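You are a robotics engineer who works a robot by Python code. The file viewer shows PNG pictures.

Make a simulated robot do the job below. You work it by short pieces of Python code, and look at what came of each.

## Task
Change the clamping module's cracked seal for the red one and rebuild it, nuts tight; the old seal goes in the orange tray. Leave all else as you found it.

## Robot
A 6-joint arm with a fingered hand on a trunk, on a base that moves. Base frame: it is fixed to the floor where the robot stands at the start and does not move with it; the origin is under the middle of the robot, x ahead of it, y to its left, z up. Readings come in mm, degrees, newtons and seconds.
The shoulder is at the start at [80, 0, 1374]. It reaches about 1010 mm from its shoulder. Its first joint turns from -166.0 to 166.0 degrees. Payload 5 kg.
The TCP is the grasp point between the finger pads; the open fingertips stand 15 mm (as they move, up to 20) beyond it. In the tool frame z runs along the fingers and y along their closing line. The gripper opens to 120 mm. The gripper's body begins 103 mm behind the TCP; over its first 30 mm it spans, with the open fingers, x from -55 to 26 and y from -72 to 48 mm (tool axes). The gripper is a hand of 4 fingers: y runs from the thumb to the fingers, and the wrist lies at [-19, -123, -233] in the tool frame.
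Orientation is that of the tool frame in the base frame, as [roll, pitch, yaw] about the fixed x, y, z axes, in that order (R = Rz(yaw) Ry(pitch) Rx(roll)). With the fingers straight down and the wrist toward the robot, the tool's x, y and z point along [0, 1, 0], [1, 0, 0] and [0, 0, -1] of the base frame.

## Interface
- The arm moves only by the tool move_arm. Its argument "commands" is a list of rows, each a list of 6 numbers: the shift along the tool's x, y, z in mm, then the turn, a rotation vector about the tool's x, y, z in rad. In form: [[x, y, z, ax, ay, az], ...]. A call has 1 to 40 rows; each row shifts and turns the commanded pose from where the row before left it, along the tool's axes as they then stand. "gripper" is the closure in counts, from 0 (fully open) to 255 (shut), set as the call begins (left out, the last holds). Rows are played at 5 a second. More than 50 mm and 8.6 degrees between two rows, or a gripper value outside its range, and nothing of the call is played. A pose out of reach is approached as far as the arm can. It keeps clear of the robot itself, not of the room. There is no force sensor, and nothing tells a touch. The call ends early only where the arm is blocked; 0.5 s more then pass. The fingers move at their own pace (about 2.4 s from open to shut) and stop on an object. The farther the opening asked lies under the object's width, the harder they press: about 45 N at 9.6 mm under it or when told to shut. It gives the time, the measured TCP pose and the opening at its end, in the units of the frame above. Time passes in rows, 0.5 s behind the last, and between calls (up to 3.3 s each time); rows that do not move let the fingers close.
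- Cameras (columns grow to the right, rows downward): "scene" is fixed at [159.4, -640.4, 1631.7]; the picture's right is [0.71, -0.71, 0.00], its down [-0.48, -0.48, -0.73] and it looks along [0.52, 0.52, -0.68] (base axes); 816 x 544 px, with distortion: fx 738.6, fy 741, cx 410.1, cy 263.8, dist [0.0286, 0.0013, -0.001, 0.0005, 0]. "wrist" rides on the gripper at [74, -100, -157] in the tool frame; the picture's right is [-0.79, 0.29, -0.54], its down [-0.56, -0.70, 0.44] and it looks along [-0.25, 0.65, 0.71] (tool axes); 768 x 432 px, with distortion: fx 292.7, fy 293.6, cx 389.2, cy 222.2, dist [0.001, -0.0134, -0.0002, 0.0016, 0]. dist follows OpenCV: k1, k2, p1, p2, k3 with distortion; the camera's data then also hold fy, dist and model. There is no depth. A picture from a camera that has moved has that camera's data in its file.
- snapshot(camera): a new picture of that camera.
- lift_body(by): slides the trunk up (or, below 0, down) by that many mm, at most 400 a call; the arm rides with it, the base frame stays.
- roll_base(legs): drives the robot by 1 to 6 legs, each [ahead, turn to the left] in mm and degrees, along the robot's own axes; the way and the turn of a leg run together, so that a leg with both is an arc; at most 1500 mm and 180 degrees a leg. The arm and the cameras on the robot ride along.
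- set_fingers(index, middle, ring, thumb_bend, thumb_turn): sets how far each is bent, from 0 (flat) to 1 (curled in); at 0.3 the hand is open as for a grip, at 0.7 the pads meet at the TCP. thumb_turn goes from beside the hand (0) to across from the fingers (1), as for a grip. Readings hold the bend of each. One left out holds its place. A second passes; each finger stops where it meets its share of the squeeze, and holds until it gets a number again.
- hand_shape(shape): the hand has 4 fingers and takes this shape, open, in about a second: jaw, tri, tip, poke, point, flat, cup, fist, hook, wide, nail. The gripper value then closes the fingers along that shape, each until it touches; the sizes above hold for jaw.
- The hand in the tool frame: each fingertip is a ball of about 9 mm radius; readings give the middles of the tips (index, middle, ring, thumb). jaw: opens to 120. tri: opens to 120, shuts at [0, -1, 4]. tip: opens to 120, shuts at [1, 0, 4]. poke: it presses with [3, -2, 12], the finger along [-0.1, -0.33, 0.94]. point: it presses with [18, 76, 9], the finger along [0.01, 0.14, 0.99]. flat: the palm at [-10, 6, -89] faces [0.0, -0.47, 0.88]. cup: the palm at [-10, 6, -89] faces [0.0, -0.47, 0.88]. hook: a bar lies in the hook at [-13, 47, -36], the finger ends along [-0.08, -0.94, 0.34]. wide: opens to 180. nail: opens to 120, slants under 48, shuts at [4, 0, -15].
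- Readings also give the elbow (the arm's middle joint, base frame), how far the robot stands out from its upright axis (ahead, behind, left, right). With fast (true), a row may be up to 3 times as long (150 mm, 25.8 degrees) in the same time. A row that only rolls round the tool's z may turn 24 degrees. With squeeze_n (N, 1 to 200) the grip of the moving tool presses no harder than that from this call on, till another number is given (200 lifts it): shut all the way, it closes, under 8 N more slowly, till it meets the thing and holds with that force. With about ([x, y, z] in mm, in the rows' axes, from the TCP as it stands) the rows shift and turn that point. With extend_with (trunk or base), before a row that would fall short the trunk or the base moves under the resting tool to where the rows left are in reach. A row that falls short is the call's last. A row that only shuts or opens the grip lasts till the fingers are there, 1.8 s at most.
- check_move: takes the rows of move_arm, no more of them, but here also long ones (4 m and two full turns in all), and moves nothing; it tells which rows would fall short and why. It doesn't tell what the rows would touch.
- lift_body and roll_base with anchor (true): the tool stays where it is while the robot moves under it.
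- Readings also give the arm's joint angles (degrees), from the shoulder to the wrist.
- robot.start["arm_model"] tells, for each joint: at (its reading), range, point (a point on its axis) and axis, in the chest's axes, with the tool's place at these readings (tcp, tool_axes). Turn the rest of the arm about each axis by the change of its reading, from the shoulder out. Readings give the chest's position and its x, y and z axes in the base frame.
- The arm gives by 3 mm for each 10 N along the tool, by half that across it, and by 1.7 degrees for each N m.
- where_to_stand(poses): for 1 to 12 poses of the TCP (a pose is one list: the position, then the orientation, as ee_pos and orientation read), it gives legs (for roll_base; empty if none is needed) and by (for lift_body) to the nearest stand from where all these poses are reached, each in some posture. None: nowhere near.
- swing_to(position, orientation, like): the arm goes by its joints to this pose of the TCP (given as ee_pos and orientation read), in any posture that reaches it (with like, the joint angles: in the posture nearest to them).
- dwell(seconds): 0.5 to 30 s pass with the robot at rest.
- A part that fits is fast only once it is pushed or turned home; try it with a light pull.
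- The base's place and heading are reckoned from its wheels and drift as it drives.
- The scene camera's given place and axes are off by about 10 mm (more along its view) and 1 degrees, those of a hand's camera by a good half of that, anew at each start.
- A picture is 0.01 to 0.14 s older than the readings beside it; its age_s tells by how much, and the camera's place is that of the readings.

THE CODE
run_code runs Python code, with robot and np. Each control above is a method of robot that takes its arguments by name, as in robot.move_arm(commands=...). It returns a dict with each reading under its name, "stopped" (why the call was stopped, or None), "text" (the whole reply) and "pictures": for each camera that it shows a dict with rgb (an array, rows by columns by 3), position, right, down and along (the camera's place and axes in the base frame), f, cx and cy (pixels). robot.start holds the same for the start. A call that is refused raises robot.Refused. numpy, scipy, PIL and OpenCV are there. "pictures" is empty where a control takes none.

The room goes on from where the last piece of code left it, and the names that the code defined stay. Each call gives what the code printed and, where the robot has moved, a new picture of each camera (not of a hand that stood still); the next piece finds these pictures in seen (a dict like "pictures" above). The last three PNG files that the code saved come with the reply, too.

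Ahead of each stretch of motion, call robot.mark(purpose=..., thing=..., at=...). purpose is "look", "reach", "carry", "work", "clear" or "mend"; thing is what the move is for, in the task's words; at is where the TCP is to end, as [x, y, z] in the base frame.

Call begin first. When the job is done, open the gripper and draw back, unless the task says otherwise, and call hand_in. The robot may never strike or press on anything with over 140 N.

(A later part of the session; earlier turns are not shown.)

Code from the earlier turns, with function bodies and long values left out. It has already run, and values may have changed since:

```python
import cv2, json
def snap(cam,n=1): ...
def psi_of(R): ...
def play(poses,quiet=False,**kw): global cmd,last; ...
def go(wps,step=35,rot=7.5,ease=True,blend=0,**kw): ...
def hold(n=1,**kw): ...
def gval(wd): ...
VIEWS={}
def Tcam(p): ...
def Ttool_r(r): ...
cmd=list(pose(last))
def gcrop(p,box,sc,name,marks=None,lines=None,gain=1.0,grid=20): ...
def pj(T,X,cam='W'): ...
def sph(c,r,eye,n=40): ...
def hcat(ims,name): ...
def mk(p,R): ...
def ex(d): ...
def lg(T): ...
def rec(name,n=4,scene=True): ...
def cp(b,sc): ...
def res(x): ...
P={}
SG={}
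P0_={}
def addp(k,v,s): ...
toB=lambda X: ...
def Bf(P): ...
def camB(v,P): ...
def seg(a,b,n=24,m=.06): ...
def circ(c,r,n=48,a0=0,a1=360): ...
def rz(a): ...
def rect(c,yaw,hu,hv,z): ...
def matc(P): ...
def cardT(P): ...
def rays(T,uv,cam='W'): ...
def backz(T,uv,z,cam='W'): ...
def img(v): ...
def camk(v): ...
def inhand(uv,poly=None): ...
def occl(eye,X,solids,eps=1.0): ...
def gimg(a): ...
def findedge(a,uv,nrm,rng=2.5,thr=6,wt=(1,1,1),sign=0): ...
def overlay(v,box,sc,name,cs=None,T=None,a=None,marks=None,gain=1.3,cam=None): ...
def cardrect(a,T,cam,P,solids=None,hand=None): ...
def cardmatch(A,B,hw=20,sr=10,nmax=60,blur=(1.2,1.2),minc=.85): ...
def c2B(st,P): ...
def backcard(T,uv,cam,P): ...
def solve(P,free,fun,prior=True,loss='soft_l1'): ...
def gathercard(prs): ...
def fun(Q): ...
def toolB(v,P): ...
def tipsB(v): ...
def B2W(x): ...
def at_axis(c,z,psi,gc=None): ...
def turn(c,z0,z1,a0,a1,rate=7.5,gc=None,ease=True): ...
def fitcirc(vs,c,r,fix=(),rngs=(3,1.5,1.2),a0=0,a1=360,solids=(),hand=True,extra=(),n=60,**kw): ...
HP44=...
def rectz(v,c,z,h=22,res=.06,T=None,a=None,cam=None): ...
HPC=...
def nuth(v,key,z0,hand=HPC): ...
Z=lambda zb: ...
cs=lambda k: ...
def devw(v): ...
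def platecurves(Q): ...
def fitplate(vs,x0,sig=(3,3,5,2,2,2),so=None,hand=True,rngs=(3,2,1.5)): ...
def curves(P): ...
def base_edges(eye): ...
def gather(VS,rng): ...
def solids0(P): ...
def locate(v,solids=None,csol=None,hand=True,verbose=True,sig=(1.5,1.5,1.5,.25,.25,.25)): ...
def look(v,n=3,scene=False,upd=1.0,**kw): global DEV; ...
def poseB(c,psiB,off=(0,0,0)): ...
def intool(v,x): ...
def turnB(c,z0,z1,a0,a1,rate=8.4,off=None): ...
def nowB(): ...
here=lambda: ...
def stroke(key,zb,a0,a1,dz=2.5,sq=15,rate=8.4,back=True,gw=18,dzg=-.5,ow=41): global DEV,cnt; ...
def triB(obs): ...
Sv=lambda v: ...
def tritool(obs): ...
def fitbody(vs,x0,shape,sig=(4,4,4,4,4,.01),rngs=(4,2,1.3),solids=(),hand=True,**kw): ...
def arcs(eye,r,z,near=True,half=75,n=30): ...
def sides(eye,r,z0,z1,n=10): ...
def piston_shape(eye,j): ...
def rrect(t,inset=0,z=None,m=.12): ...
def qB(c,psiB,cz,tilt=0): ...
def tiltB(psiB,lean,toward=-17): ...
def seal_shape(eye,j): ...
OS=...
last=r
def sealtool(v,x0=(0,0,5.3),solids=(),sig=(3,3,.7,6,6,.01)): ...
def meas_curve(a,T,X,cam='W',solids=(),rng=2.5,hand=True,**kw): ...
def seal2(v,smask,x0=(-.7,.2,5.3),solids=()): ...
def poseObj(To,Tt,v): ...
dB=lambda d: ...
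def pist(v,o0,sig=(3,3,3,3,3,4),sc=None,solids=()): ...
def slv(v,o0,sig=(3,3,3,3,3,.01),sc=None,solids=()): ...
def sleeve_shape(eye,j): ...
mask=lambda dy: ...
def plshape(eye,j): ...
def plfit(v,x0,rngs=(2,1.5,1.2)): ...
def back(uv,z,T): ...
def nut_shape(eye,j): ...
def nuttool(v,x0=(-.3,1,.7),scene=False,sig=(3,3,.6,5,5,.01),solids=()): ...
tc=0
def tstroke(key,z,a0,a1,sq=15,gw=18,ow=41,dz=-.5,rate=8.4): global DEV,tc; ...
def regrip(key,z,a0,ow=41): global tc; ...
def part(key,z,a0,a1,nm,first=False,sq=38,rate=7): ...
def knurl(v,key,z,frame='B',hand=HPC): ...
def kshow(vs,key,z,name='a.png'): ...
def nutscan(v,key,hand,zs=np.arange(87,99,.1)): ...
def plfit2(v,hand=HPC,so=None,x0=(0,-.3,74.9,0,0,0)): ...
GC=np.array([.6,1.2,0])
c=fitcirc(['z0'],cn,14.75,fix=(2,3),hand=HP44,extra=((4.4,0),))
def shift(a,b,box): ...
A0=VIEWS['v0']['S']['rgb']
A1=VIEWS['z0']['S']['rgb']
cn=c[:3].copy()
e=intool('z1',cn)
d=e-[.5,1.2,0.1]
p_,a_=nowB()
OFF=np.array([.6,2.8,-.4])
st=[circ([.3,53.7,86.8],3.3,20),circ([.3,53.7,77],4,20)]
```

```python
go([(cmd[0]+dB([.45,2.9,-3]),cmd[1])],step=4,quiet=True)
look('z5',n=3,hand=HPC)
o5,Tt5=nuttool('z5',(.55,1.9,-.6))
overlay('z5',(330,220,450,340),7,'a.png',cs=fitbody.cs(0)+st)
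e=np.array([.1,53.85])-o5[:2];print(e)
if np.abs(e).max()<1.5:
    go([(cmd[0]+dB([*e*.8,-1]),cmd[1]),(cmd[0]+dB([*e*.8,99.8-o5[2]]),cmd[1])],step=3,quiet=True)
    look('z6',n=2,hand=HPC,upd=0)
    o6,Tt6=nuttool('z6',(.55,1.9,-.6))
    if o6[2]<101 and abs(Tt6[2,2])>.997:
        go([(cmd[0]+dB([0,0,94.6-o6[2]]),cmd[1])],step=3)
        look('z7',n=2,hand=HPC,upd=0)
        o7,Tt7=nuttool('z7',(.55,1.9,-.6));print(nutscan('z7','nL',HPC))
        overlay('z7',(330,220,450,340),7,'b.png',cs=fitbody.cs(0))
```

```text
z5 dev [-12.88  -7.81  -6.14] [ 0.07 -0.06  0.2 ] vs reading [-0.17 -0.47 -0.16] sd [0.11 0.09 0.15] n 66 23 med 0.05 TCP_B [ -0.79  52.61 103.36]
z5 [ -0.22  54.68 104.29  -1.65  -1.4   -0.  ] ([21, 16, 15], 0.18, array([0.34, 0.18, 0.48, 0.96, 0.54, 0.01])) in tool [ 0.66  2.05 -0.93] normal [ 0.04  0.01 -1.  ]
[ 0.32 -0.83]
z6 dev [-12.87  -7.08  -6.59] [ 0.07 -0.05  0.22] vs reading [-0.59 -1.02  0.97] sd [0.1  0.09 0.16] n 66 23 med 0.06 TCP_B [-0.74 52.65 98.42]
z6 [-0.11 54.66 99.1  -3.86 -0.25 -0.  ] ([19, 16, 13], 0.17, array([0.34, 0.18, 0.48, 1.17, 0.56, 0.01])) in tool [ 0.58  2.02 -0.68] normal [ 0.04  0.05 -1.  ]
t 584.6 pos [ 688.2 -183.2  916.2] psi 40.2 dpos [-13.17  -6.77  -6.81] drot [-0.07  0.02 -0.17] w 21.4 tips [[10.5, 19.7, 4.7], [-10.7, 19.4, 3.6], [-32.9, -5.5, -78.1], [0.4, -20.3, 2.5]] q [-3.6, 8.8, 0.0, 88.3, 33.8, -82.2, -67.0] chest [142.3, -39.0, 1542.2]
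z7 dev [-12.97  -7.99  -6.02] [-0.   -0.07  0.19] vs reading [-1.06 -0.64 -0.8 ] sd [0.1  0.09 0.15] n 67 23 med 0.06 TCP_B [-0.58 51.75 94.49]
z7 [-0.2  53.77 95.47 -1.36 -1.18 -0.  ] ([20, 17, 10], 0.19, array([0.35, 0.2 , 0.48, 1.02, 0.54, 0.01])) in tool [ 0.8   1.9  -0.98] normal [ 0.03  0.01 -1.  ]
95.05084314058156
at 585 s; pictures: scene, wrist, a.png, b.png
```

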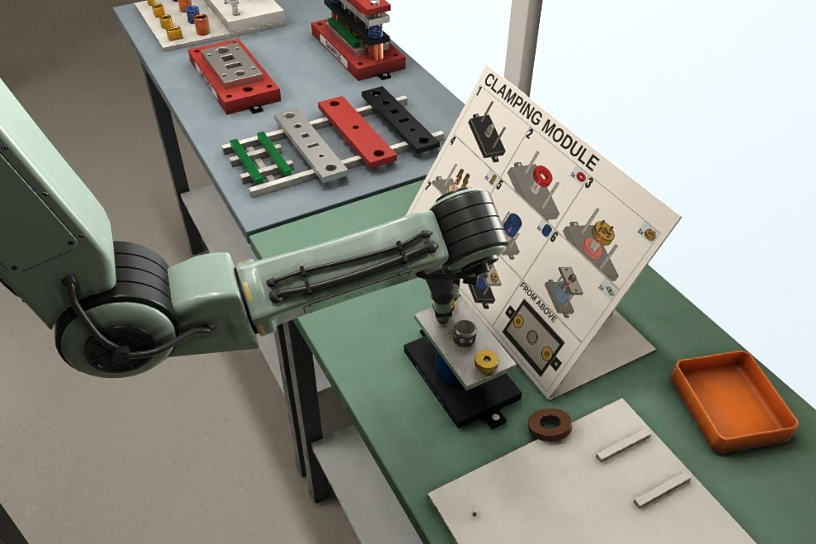

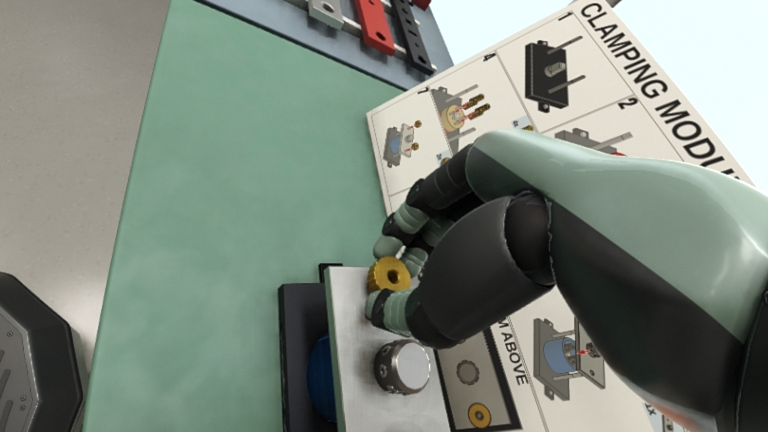

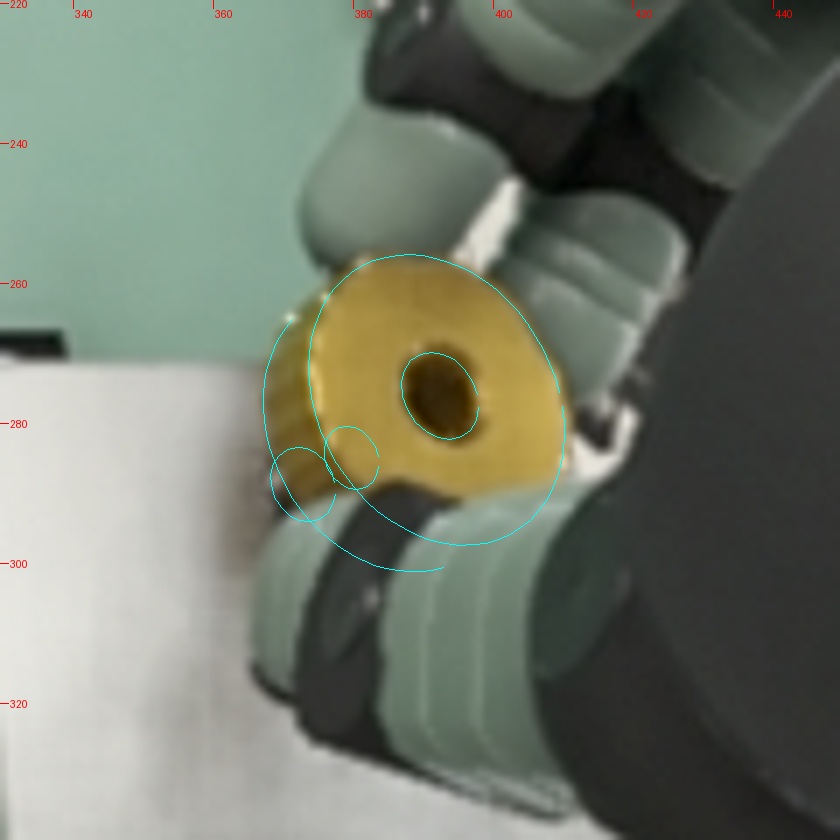

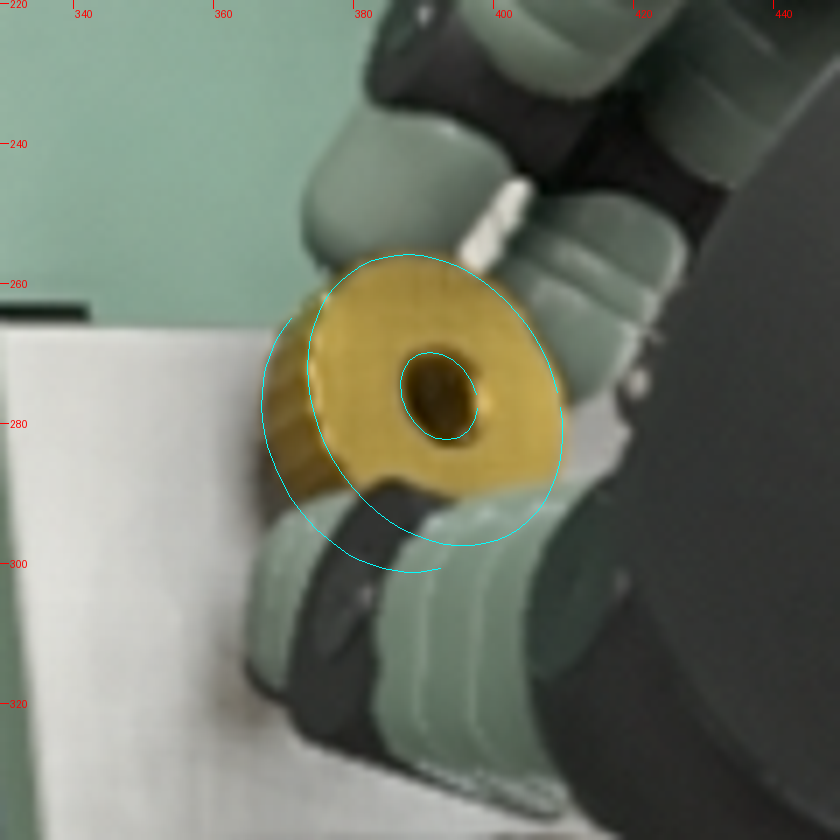

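```python
robot.mark(purpose='work',thing='left nut',at=list(B2W([*P['nL'][:2],93])))
SOL=[('b',(0,0),40,70,66,77),('c',(0,0),38,15,70),('c',(0,53.6),17,15,98),('c',(0,-53.6),17,15,92),('c',OS[:2],30,0,28),('c',(0,0),17,76,98)]
GC=np.array([.7,2.1,0]);p_,a_=nowB();print(p_,a_)
play(turnB(P['nL'],p_[2],p_[2]-.8,57,-45),quiet=True)
look('tl0',n=2,hand=HPC,upd=0);print(nutscan('tl0','nL',HPC))
GC=np.array([.7,1.2,0]);z=95.0
for k in range(5):
    tstroke('nL',z,57,-45);z-=.35;print('   scan',round(nutscan('t%da'%tc,'nL',HP44),2),round(nutscan('t%db'%tc,'nL',HPC),2))
    if last['stopped']: break
print(z)
```

```text
[-0.54 51.94 94.37] 56.99999999999997
tl0 dev [-13.38  -7.31  -5.43] [-0.25 -0.05  0.21] vs reading [-0.34 -0.5  -0.18] sd [0.05 0.06 0.09] n 118 46 med 0.06 TCP_B [-2.05 55.16 94.28]
96.29494355895292
17 t 596.3 h before 94.68 after 95.81 in tool [ 1.19  1.67 -0.07] deva [-12.92  -8.49  -6.21] devb [-13.71  -7.34  -5.97] [-0.25 -0.1   0.39] w 23.2 None
   scan 94.42 95.95
18 t 604.8 h before 94.32 after 95.53 in tool [-0.26  1.54  0.49] deva [-13.79  -7.78  -5.71] devb [-14.21  -7.22  -5.55] [-0.24 -0.05  0.27] w 21.2 None
   scan 93.98 95.47
19 t 613.3 h before 93.76 after 95.48 in tool [ 0.46  1.37 -0.55] deva [-13.81  -7.87  -6.4 ] devb [-14.52  -7.37  -6.56] [-0.39 -0.    0.11] w 21.6 None
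   scan 93.67 95.28
20 t 621.5 h before 93.63 after 94.49 in tool [2.25 2.61 0.13] deva [-13.79  -9.99  -6.11] devb [-15.58  -8.67  -6.07] [-0.29  0.1   0.12] w 23.0 None
   scan 93.43 94.81
21 t 630.2 h before 93.23 after 94.21 in tool [-0.37  0.49 -0.15] deva [-13.92  -8.08  -6.3 ] devb [-14.55  -7.71  -6.2 ] [-0.21  0.14  0.05] w 22.3 None
   scan 92.99 94.51
93.25000000000003
at 630 s; pictures: scene, wrist
```

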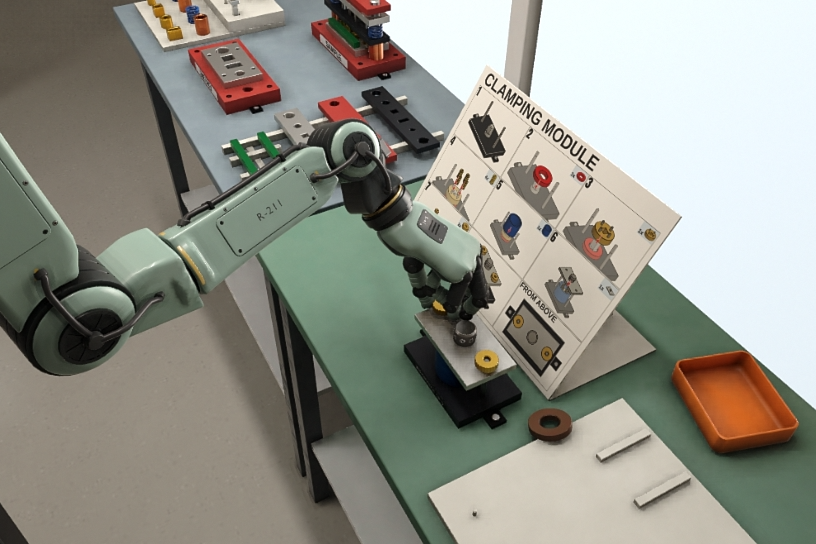

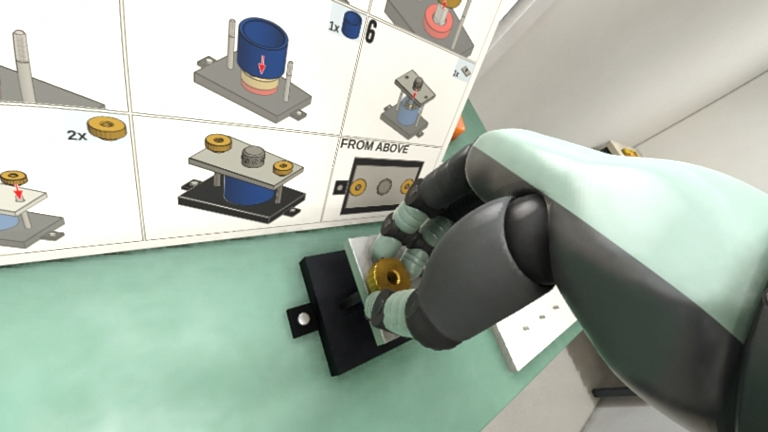

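```python
robot.mark(purpose='mend',thing='right nut',at=list(B2W([*P['nR'][:2],90])))
hold(1,gripper=gval(42),quiet=True)
p_,a_=nowB();GC=np.array([.8,1.2,0])
go([poseB([p_[0],p_[1],119],a_),poseB([*P['nR'][:2],119],-57,GC),poseB([*P['nR'][:2],104],-57,GC)],step=26,blend=8,quiet=True)
look('e0',n=3,scene=True,hand=HP44)
SO2=[('c',(0,0),17,76,98),('c',P['nR'],17,76,92),('c',P['nL'],17,76,95)]
o=plfit2('e0',HP44,SO2,x0=(.6,-.5,75.8,1.5,0,0))
A1=VIEWS['e0']['S']['rgb']
print('plateL corner',shift(A0,A1,(410,305,430,328)))
go([poseB([*P['nR'][:2],90.2],-57,GC)],step=10,quiet=True)
look('e1',n=3,scene=True,hand=HP44)
print(intool('e1',[*P['nR'][:2],89.8]),nutscan('e1','nR',HP44),nuth('e1','nR',90,HP44))
o=plfit2('e1',HP44,SO2,x0=o)
overlay('e1',(120,200,460,432),4,'b.png',cs=fitbody.cs(0))
```

```text
e0 dev [-13.57  -6.98  -6.92] [ 0.02 -0.    0.04] vs reading [-0.44 -0.   -1.25] sd [0.05 0.12 0.12] n 89 51 med 0.04 TCP_B [ -1.23 -51.36 103.33]
e0 [ 0.2  -0.88 75.94  1.75  0.48 -0.09] ([14, 11, 15, 30, 16, 8, 30, 22], 0.14, array([0.04, 0.04, 0.14, 0.13, 0.28, 0.07]))
plateL corner (array([ 0.28, -1.36], dtype=float32), 0.954)
e1 dev [-13.89  -6.88  -6.41] [-0.03  0.03  0.06] vs reading [ 0.32 -0.23 -0.43] sd [0.05 0.1  0.1 ] n 90 58 med 0.05 TCP_B [ -1.44 -52.85  90.71]
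[1.08 1.39 0.91] 90.25000595145032 90.27769126434706
e1 [ 0.26 -0.84 75.55  1.71  1.19 -0.17] ([13, 11, 15, 30, 17, 8, 30, 20], 0.15, array([0.04, 0.04, 0.12, 0.12, 0.24, 0.07]))
at 635 s; pictures: scene, wrist, b.png
```

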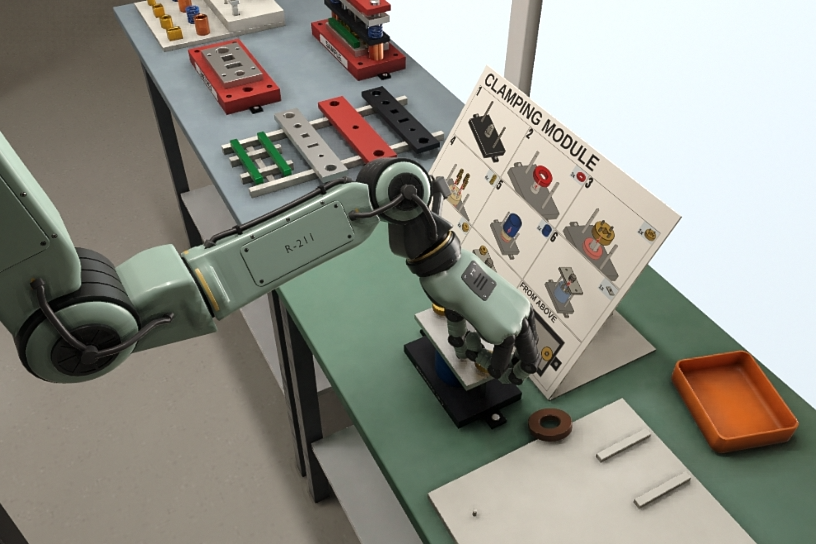

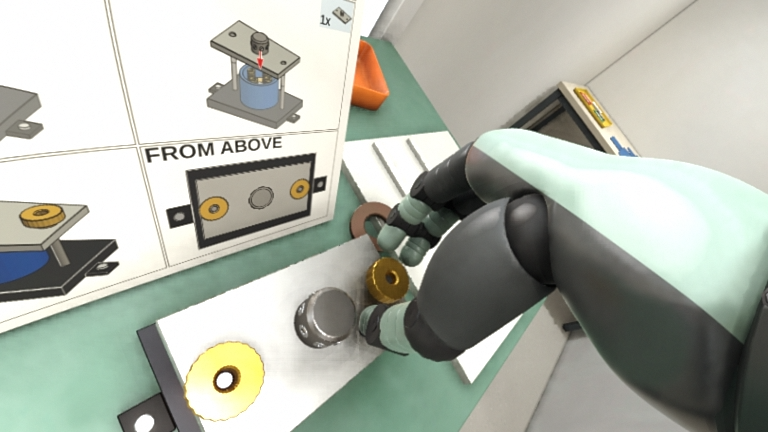

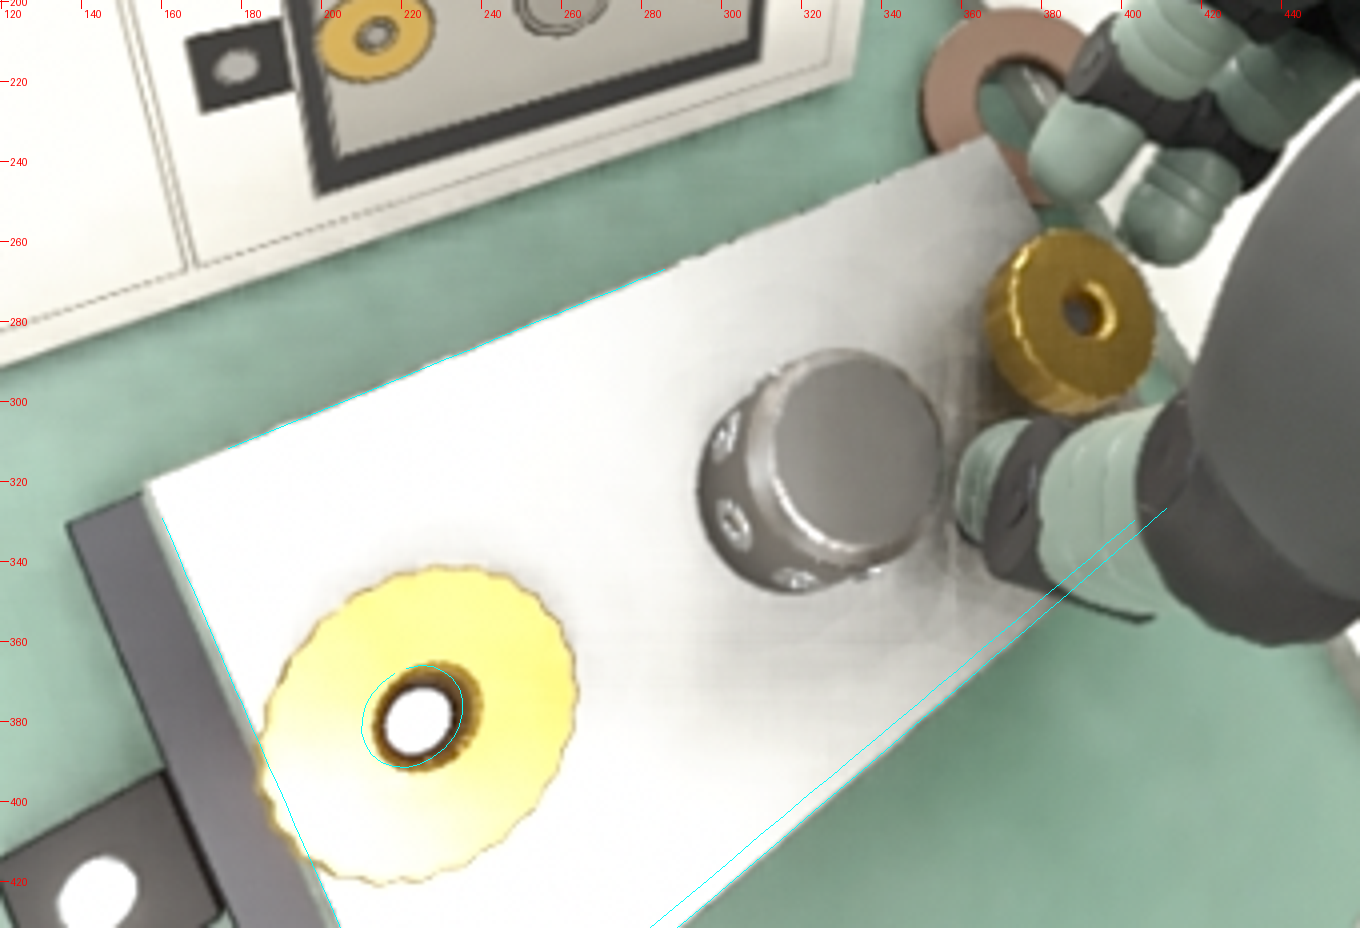

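```python
def plw(v,hand,t0=0.,so=None,edges='NLFnR'):
    Q={'o':np.array([.3,-.4,t0,0.])};P0_['o']=Q['o'].copy();SG['o']=np.array([2,2,3,1.])
    q=rect((0,0),0,P['plate'][3],P['plate'][4],0);qb=q+[0,0,-9.9]
    S={s:seg(q[i],q[(i+1)%4],30) for i,s in enumerate('NRFL')};S['n']=seg(qb[0],qb[1],30)
    def cs(Q):
        x,y,t,yaw=Q['o'];T=ex([x,y,74.92+34*np.sin(np.radians(t)),t,0,yaw]);return {k:S[k]@T[:3,:3].T+T[:3,3] for k in edges}
    a=img(v);T=camB(v,P)
    for rng in (3,2,1.5,1.2):
        c=cs(Q);E=[(k,*meas_curve(a,T,c[k],'W',so or SO2,rng,hand)) for k in edges]
        def f(Q):
            c=cs(Q);return [((pj(T,c[k][i])-q_)*n).sum(1)/.35 for k,i,q_,n in E if len(i)]
        sd,s=solve(Q,['o'],f)
    return Q['o'],sd['o'],round(float(np.median(abs(s.fun))*.35),2),[len(e[1]) for e in E]
for v in ['t2a','t6a','t10a','t11a','t12a','t13a','t14a','t15a','t16a','f11']: print(v,*plw(v,HP44,.7))
for v in ['f1','f4','f5','f8','f9','f10']: print(v,*plw(v,HPC,1.,edges='NLFn'))
```

```text
t2a [-0.63 -0.43  0.14  0.03] [0.04 0.08 0.09 0.07] 0.11 [30, 11, 13, 30, 9]
t6a [-0.59 -0.33  0.12  0.03] [0.04 0.08 0.09 0.07] 0.12 [30, 11, 13, 30, 9]
t10a [-0.65 -0.35  0.13  0.03] [0.05 0.09 0.1  0.07] 0.13 [30, 11, 12, 30, 8]
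t11a [-0.64 -0.37  0.08 -0.01] [0.05 0.09 0.09 0.07] 0.13 [30, 11, 12, 30, 7]
t12a [-0.61 -0.42  0.1   0.02] [0.05 0.09 0.09 0.07] 0.13 [30, 11, 12, 30, 7]
t13a [-0.67 -0.34  0.04 -0.02] [0.04 0.08 0.09 0.07] 0.12 [30, 11, 11, 30, 8]
t14a [-0.6  -0.33  0.1   0.02] [0.05 0.09 0.09 0.07] 0.12 [30, 11, 12, 30, 7]
t15a [-0.5  -0.47  0.55  0.13] [0.05 0.09 0.09 0.07] 0.13 [30, 11, 12, 30, 7]
t16a [ 0.37 -0.72  2.16  0.21] [0.05 0.09 0.09 0.07] 0.09 [30, 11, 12, 30, 7]
f11 [ 0.13 -0.71  1.03 -0.51] [0.05 0.09 0.09 0.07] 0.13 [30, 10, 11, 29, 6]
f1 [-0.57 -0.7   0.07  0.02] [0.06 0.1  0.19 0.1 ] 0.13 [27, 11, 21, 28]
f4 [-0.36 -0.97  0.16  0.32] [0.08 0.15 0.25 0.13] 0.1 [28, 11, 15, 29]
f5 [ 0.12 -0.81 -0.17  0.26] [0.05 0.06 0.15 0.07] 0.2 [25, 14, 25, 26]
f8 [ 0.55 -0.71  0.96  0.07] [0.09 0.21 0.25 0.15] 0.08 [30, 10, 12, 30]
f9 [ 0.89 -0.9   1.23 -0.19] [0.06 0.09 0.17 0.08] 0.14 [26, 13, 21, 28]
f10 [ 0.63 -0.69  2.02 -0.01] [0.04 0.04 0.14 0.06] 0.22 [23, 16, 23, 24]
at 635 s; pictures: none, as the robot has not moved
```

```python
z_=nowB()[0][2]
play(here()+turnB(P['nR'],z_,90.4,-57,45),gripper=gval(16),squeeze_n=22,quiet=True)
look('e2',n=2,hand=HPC,upd=0);print(*plw('e2',HPC,.3),last['width'])
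hold(1,gripper=gval(42),quiet=True)
look('e3',n=3,hand=HP44,upd=.8);print(*plw('e3',HP44,.3),nutscan('e3','nR',HP44),nuth('e3','nR',90.2,HP44))
```

```text
e2 dev [-15.26  -7.52  -5.89] [-0.53 -0.19 -0.03] vs reading [-0.52 -0.6   0.76] sd [0.1  0.07 0.19] n 86 51 med 0.05 TCP_B [ -1.19 -55.85  90.92]
[-0.31 -0.56  0.14 -0.52] [0.05 0.09 0.09 0.08] 0.14 [30, 10, 9, 30, 4] 21.7
e3 dev [-14.44  -8.27  -5.79] [-0.27 -0.02  0.13] vs reading [-0.21 -0.41  0.16] sd [0.1  0.07 0.18] n 86 52 med 0.05 TCP_B [ -0.19 -56.33  91.02]
[-0.15 -0.26  0.27 -0.51] [0.05 0.08 0.09 0.07] 0.14 [30, 10, 12, 30, 9] 90.69489174240422 90.2551655358964
at 640 s; pictures: scene, wrist
```

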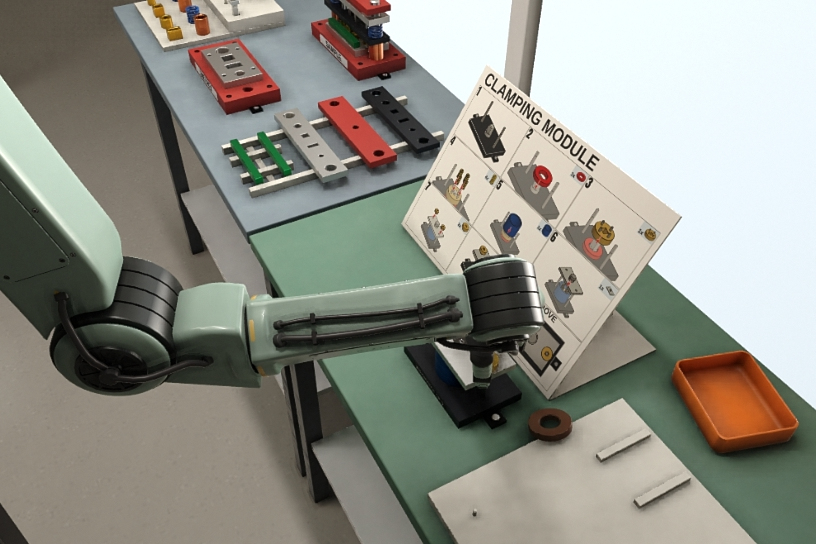

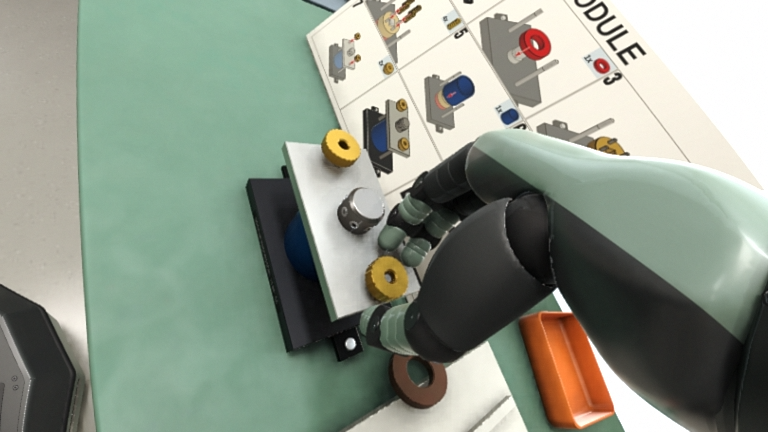

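```python
robot.mark(purpose='reach',thing='left nut',at=list(B2W([*P['nL'][:2],93])))
p_,a_=nowB();GC=np.array([.7,1.2,0]);DEV=np.array([-14.2,-8.2,-6.2])
go([poseB([p_[0],p_[1],119],a_),poseB([*P['nL'][:2],119],57,GC),poseB([*P['nL'][:2],108],57,GC)],step=26,blend=8,quiet=True)
look('e4',n=2,hand=HP44)
go([poseB([*P['nL'][:2],93.2],57,GC)],step=10,quiet=True)
robot.mark(purpose='work',thing='left nut',at=list(B2W([*P['nL'][:2],90])))
def tstroke2(key,z,a0,a1,back=True,sq=15,gw=18,ow=41,dz=-.5,rate=8.4):
    global tc,DEV
    c=P[key];p_,a_n=nowB()
    if back: play(here()+turnB(c,p_[2],z,a_n,a0),gripper=gval(ow),quiet=True)
    tc+=1;va='t%da'%tc;look(va,n=2,upd=.7,verbose=False);ha=nuth(va,key,z,HP44);z_=nowB()[0][2]
    play(here()+turnB(c,z_,z+dz,a0,a1,rate=rate),gripper=gval(gw) if gw else 255,squeeze_n=sq,quiet=True)
    vb='t%db'%tc;look(vb,n=2,upd=0,verbose=False)
    print(tc,'t',last['t'],'h before %.2f scan %.2f'%(ha,nutscan(va,key,HP44)),'in tool',intool(va,[*c[:2],z]),'deva',devw(va),'devb',devw(vb),P['d'+vb][3:],'w',last['width'],last['stopped'])
z=93.2
for k in range(4):
    tstroke2('nL',z,57,-45,back=k>0);z-=.35
    if last['stopped']: break
```

```text
e4 dev [-14.66  -8.77  -6.01] [0.2  0.05 0.16] vs reading [ 0.67 -0.38 -0.19] sd [0.11 0.09 0.15] n 65 23 med 0.05 TCP_B [  0.21  51.76 108.19]
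22 t 647.5 h before 93.03 scan 92.67 in tool [1.13 0.64 0.76] deva [-13.95  -8.74  -5.25] devb [-15.54  -8.4   -4.51] [-0.34  0.25  0.09] w 24.3 None
23 t 656.1 h before 92.47 scan 92.26 in tool [ 0.03  1.63 -0.6 ] deva [-14.93  -8.52  -6.08] devb [-15.19  -7.67  -6.18] [-0.23 -0.04  0.21] w 21.9 None
24 t 665.0 h before 92.17 scan 91.88 in tool [0.71 0.93 0.26] deva [-14.49  -8.42  -5.64] devb [-15.87  -8.08  -5.66] [-0.48  0.37 -0.01] w 22.6 None
25 t 673.7 h before 91.89 scan 91.67 in tool [ 1.5   1.44 -1.  ] deva [-14.22  -9.24  -6.71] devb [-15.93  -8.22  -7.08] [-0.18  0.33  0.06] w 22.6 None
at 674 s; pictures: scene, wrist
```

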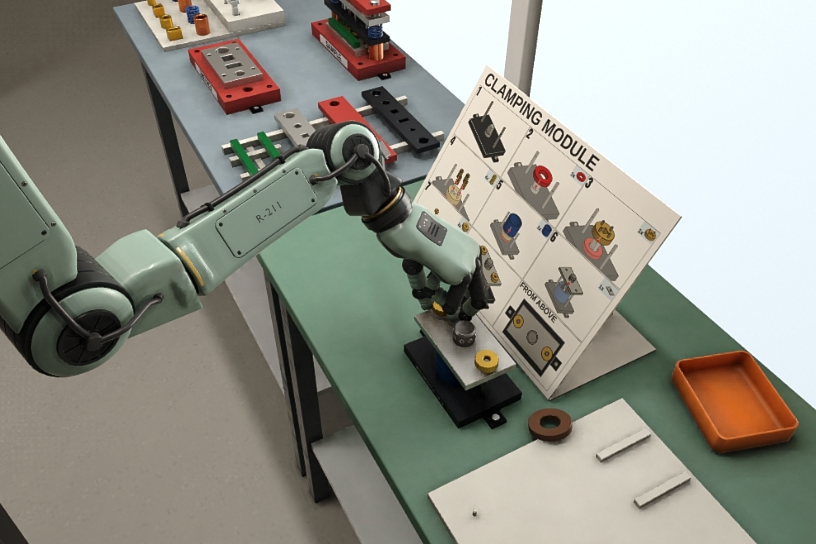

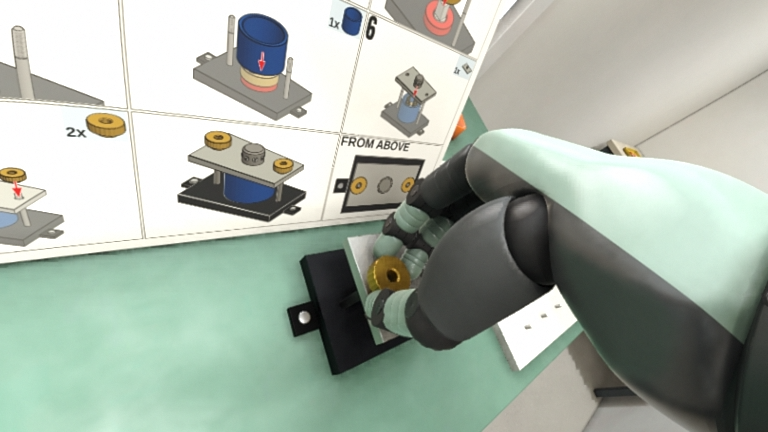

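```python
for k in range(4):
    tstroke2('nL',z,57,-45);z-=.35
    if last['stopped']: break
print(z)
```

```text
26 t 682.3 h before 91.54 scan 91.34 in tool [ 0.83  1.34 -0.72] deva [-14.35  -9.19  -7.14] devb [-15.77  -8.13  -7.19] [-0.27  0.01  0.01] w 25.3 None
27 t 691.0 h before 91.17 scan 91.03 in tool [ 0.39  2.61 -0.12] deva [-15.61  -9.81  -7.04] devb [-15.78  -8.66  -7.05] [-0.22 -0.07  0.24] w 21.5 None
28 t 699.6 h before 90.76 scan 90.61 in tool [-0.43  1.21  0.36] deva [-15.97  -8.75  -6.65] devb [-16.75  -8.13  -6.43] [-0.39  0.07  0.09] w 22.2 None
29 t 708.1 h before 90.44 scan 90.35 in tool [ 0.71  1.4  -1.07] deva [-15.89  -9.15  -7.83] devb [-16.92  -8.97  -8.14] [-0.4  -0.05  0.21] w 22.1 None
90.40000000000005
at 708 s; pictures: scene, wrist
```

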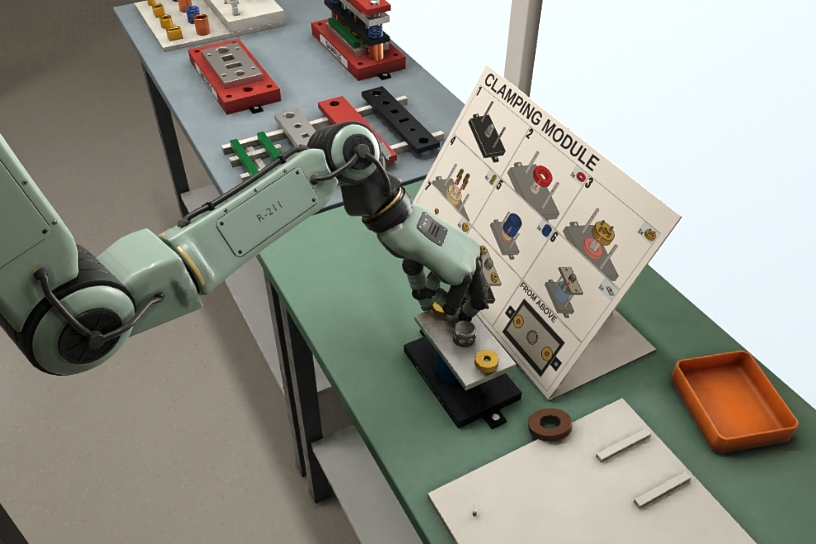

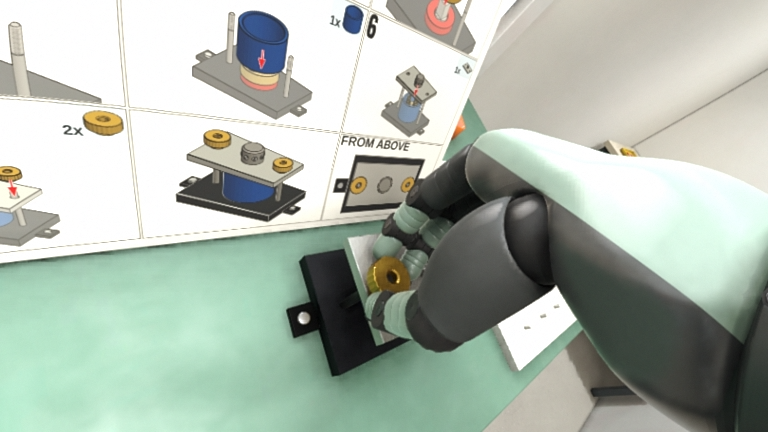

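```python
GC=np.array([.9,1.2,0])
regrip('nL',90.3,57);print(nutscan('t%da'%tc,'nL',HP44))
part('nL',90.2,57,0,'m1',first=True,rate=8)
part('nL',90.1,0,-22.5,'m2')
kshow(['t%da'%tc,'m1','m2'],'nL',90.1)
```

```text
30 open: h 90.09 in tool [ 1.24  2.38 -0.42] dev [-16.53 -10.13  -7.93] [-0.14 -0.14  0.13]
90.08467534816916
m1 0 h 90.32 dev [-17.73  -9.98  -8.74] rot [-0.02  0.32 -0.29] read [0.34 0.05 0.33] w 18.6 [[11.2, 19.1, 4.2], [-11.6, 17.7, 4.7], [-33.1, -6.3, -78.3], [0.1, -18.9, 2.5]] None
m2 -22.5 h 90.26 dev [-17.73  -9.14  -8.26] rot [-0.01  0.1  -0.  ] read [ 0.07 -0.12  0.03] w 18.6 [[11.2, 19.1, 4.2], [-11.6, 17.7, 4.7], [-33.1, -6.3, -78.3], [-1.8, -18.4, 2.7]] None
t30a psi 56.9 phase in hand 14.2 phase on bench 6.9
m1 psi 0.3 phase in hand 13.9 phase on bench 10.0
m2 psi -22.5 phase in hand 1.5 phase on bench 4.7
at 717 s; pictures: scene, wrist, a.png
```

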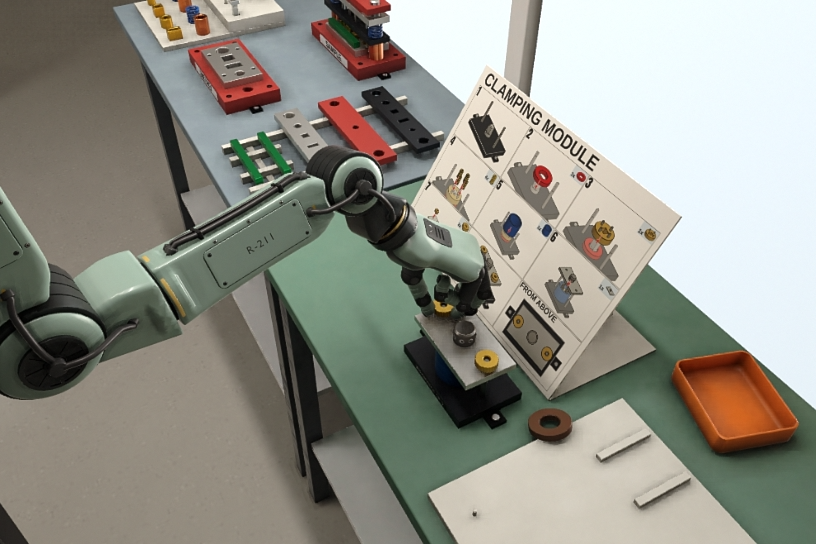

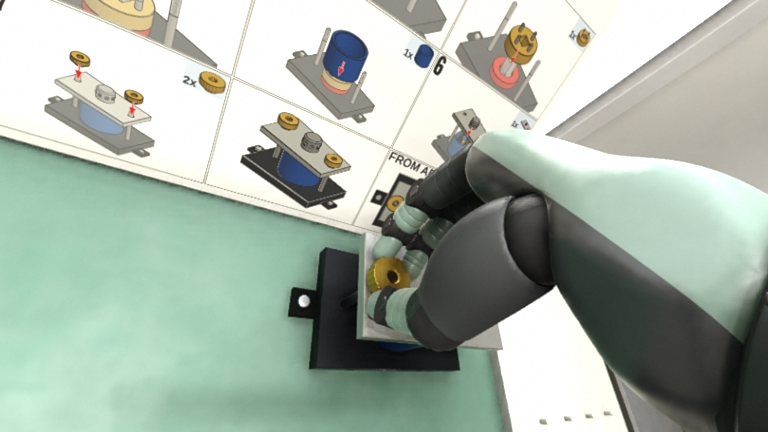

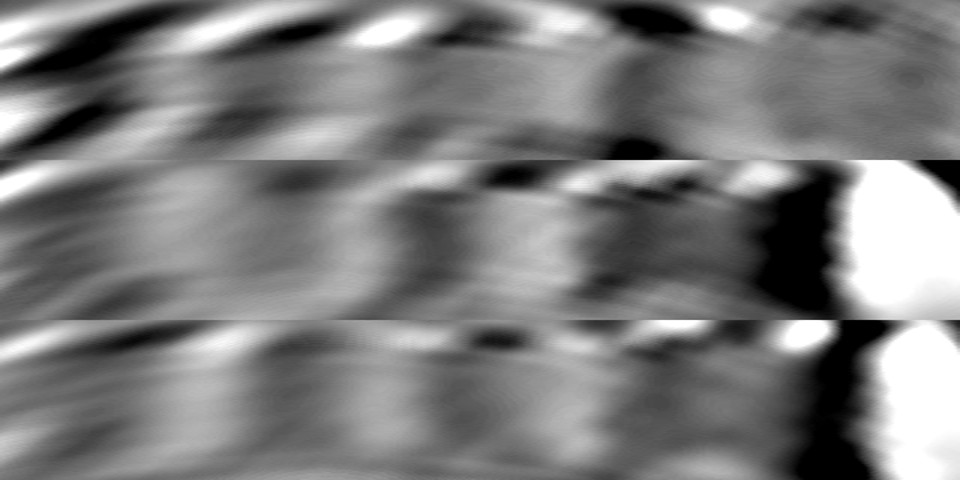

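```python
part('nL',90.0,-22.5,-45,'m3')
kshow(['m1','m2','m3'],'nL',90.1)
hcat([overlay(v,(330,220,450,340),5,'b.png',cs=[]) for v in ['m1','m2','m3']],'b.png')
```

```text
m3 -45 h 91.96 dev [-17.51  -9.02  -8.49] rot [-0.24  0.17 -0.27] read [-0.23 -0.07  0.13] w 18.6 [[11.2, 19.1, 4.2], [-11.6, 17.7, 4.7], [-33.1, -6.3, -78.3], [-1.8, -18.4, 2.7]] None
m1 psi 0.3 phase in hand 13.9 phase on bench 10.0
m2 psi -22.5 phase in hand 1.5 phase on bench 4.7
m3 psi -44.7 phase in hand 1.5 phase on bench 12.7
at 719 s; pictures: scene, wrist, a.png, b.png
```

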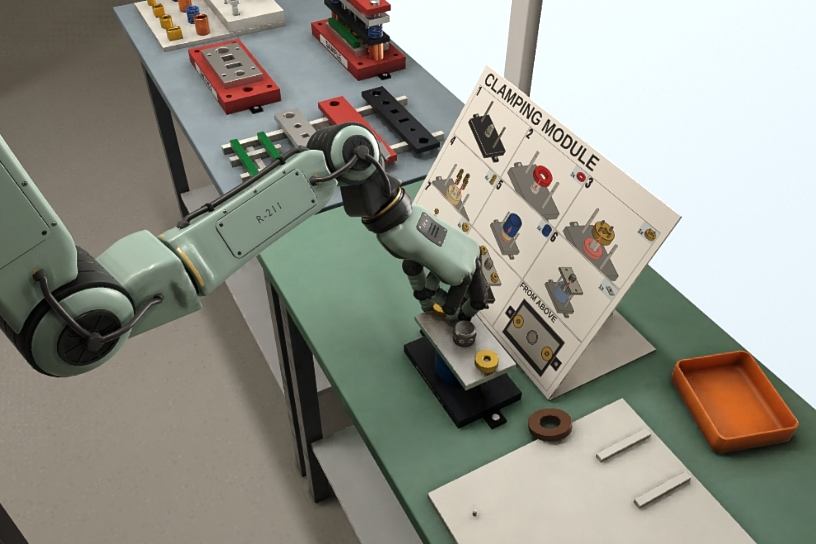

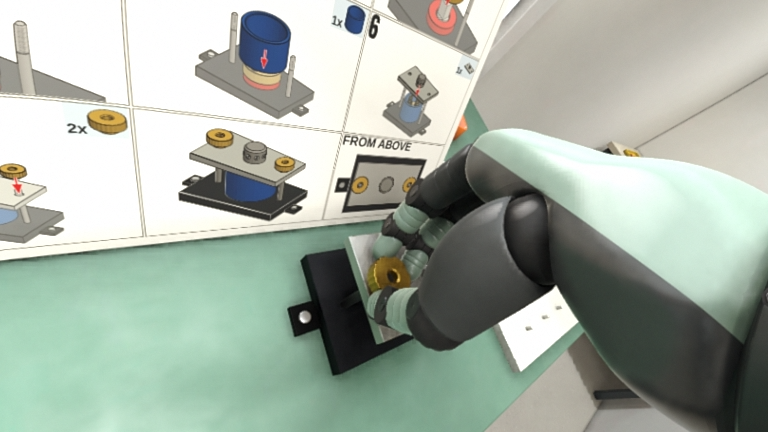

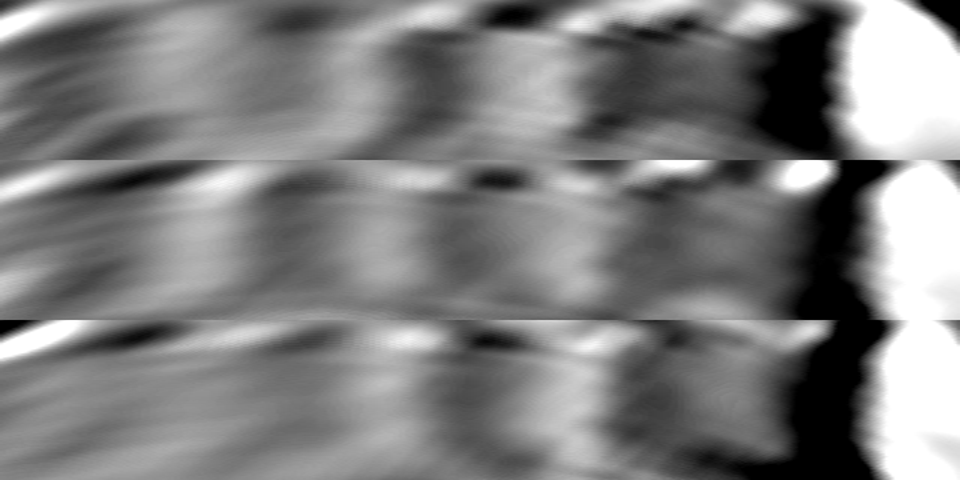

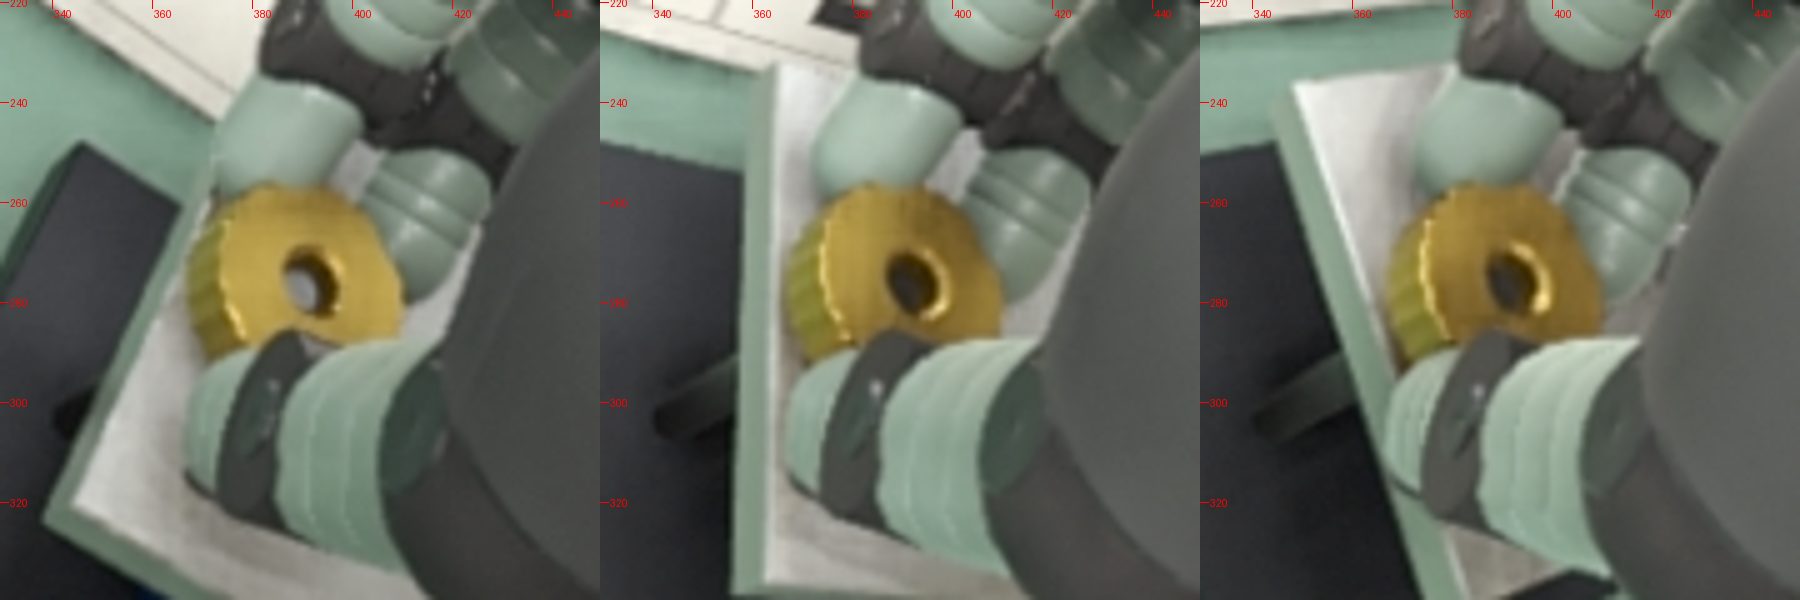

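```python
regrip('nL',90.1,57);va='t%da'%tc;print(nutscan(va,'nL',HP44))
def sceneplate():
    A=snap('scene',4)['rgb'];r={}
    for nm,bx in [('nutR',(472,346,501,372)),('near R corner',(457,375,478,394)),('far R corner',(500,350,520,372)),('L corner',(410,305,428,326))]:
        try: r[nm]=shift(A0,A,bx)
        except Exception: r[nm]=None
    print(r);return A
A=sceneplate()
part('nL',90.0,57,34.5,'m4',first=True)
part('nL',90.0,34.5,12,'m5')
kshow([va,'m4','m5'],'nL',90.0)
hcat([overlay(v,(330,220,450,340),5,'b.png',cs=[]) for v in [va,'m4','m5']],'b.png')
A=sceneplate()
```

```text
31 open: h 89.82 in tool [ 0.54  1.98 -0.2 ] dev [-17.22 -10.15  -8.05] [-0.21  0.2  -0.04]
89.78160362476986
{'nutR': (array([0.17, 0.12], dtype=float32), 0.988), 'near R corner': (array([-0.61,  0.85], dtype=float32), 0.997), 'far R corner': (array([0.42, 0.83], dtype=float32), 0.957), 'L corner': (array([ 0.36, -0.05], dtype=float32), 0.911)}
m4 34.5 h 89.50 dev [-17.5  -10.28  -8.54] rot [-0.27 -0.14 -0.  ] read [-0.07 -0.19  0.13] w 19.5 [[12.8, 16.9, 3.8], [-10.8, 16.7, 4.4], [-33.3, -5.2, -78.2], [-0.7, -19.6, 2.9]] None
m5 12 h 89.53 dev [-17.3  -10.29  -8.54] rot [-0.13 -0.17 -0.17] read [-0.19  0.16  0.13] w 18.1 [[11.5, 16.7, 4.1], [-10.2, 16.5, 3.0], [-33.3, -5.2, -78.2], [-1.5, -20.1, 3.3]] None
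t31a psi 57.0 phase in hand 5.2 phase on bench 13.1
m4 psi 34.5 phase in hand 1.5 phase on bench 1.5
m5 psi 12.2 phase in hand 3.6 phase on bench 11.1
{'nutR': (array([0.2, 0.2], dtype=float32), 0.98), 'near R corner': (array([-0.16,  0.75], dtype=float32), 0.996), 'far R corner': (array([0.31, 0.76], dtype=float32), 0.966), 'L corner': (array([-1.36,  0.19], dtype=float32), 0.7)}
at 728 s; pictures: scene, wrist, a.png, b.png
```

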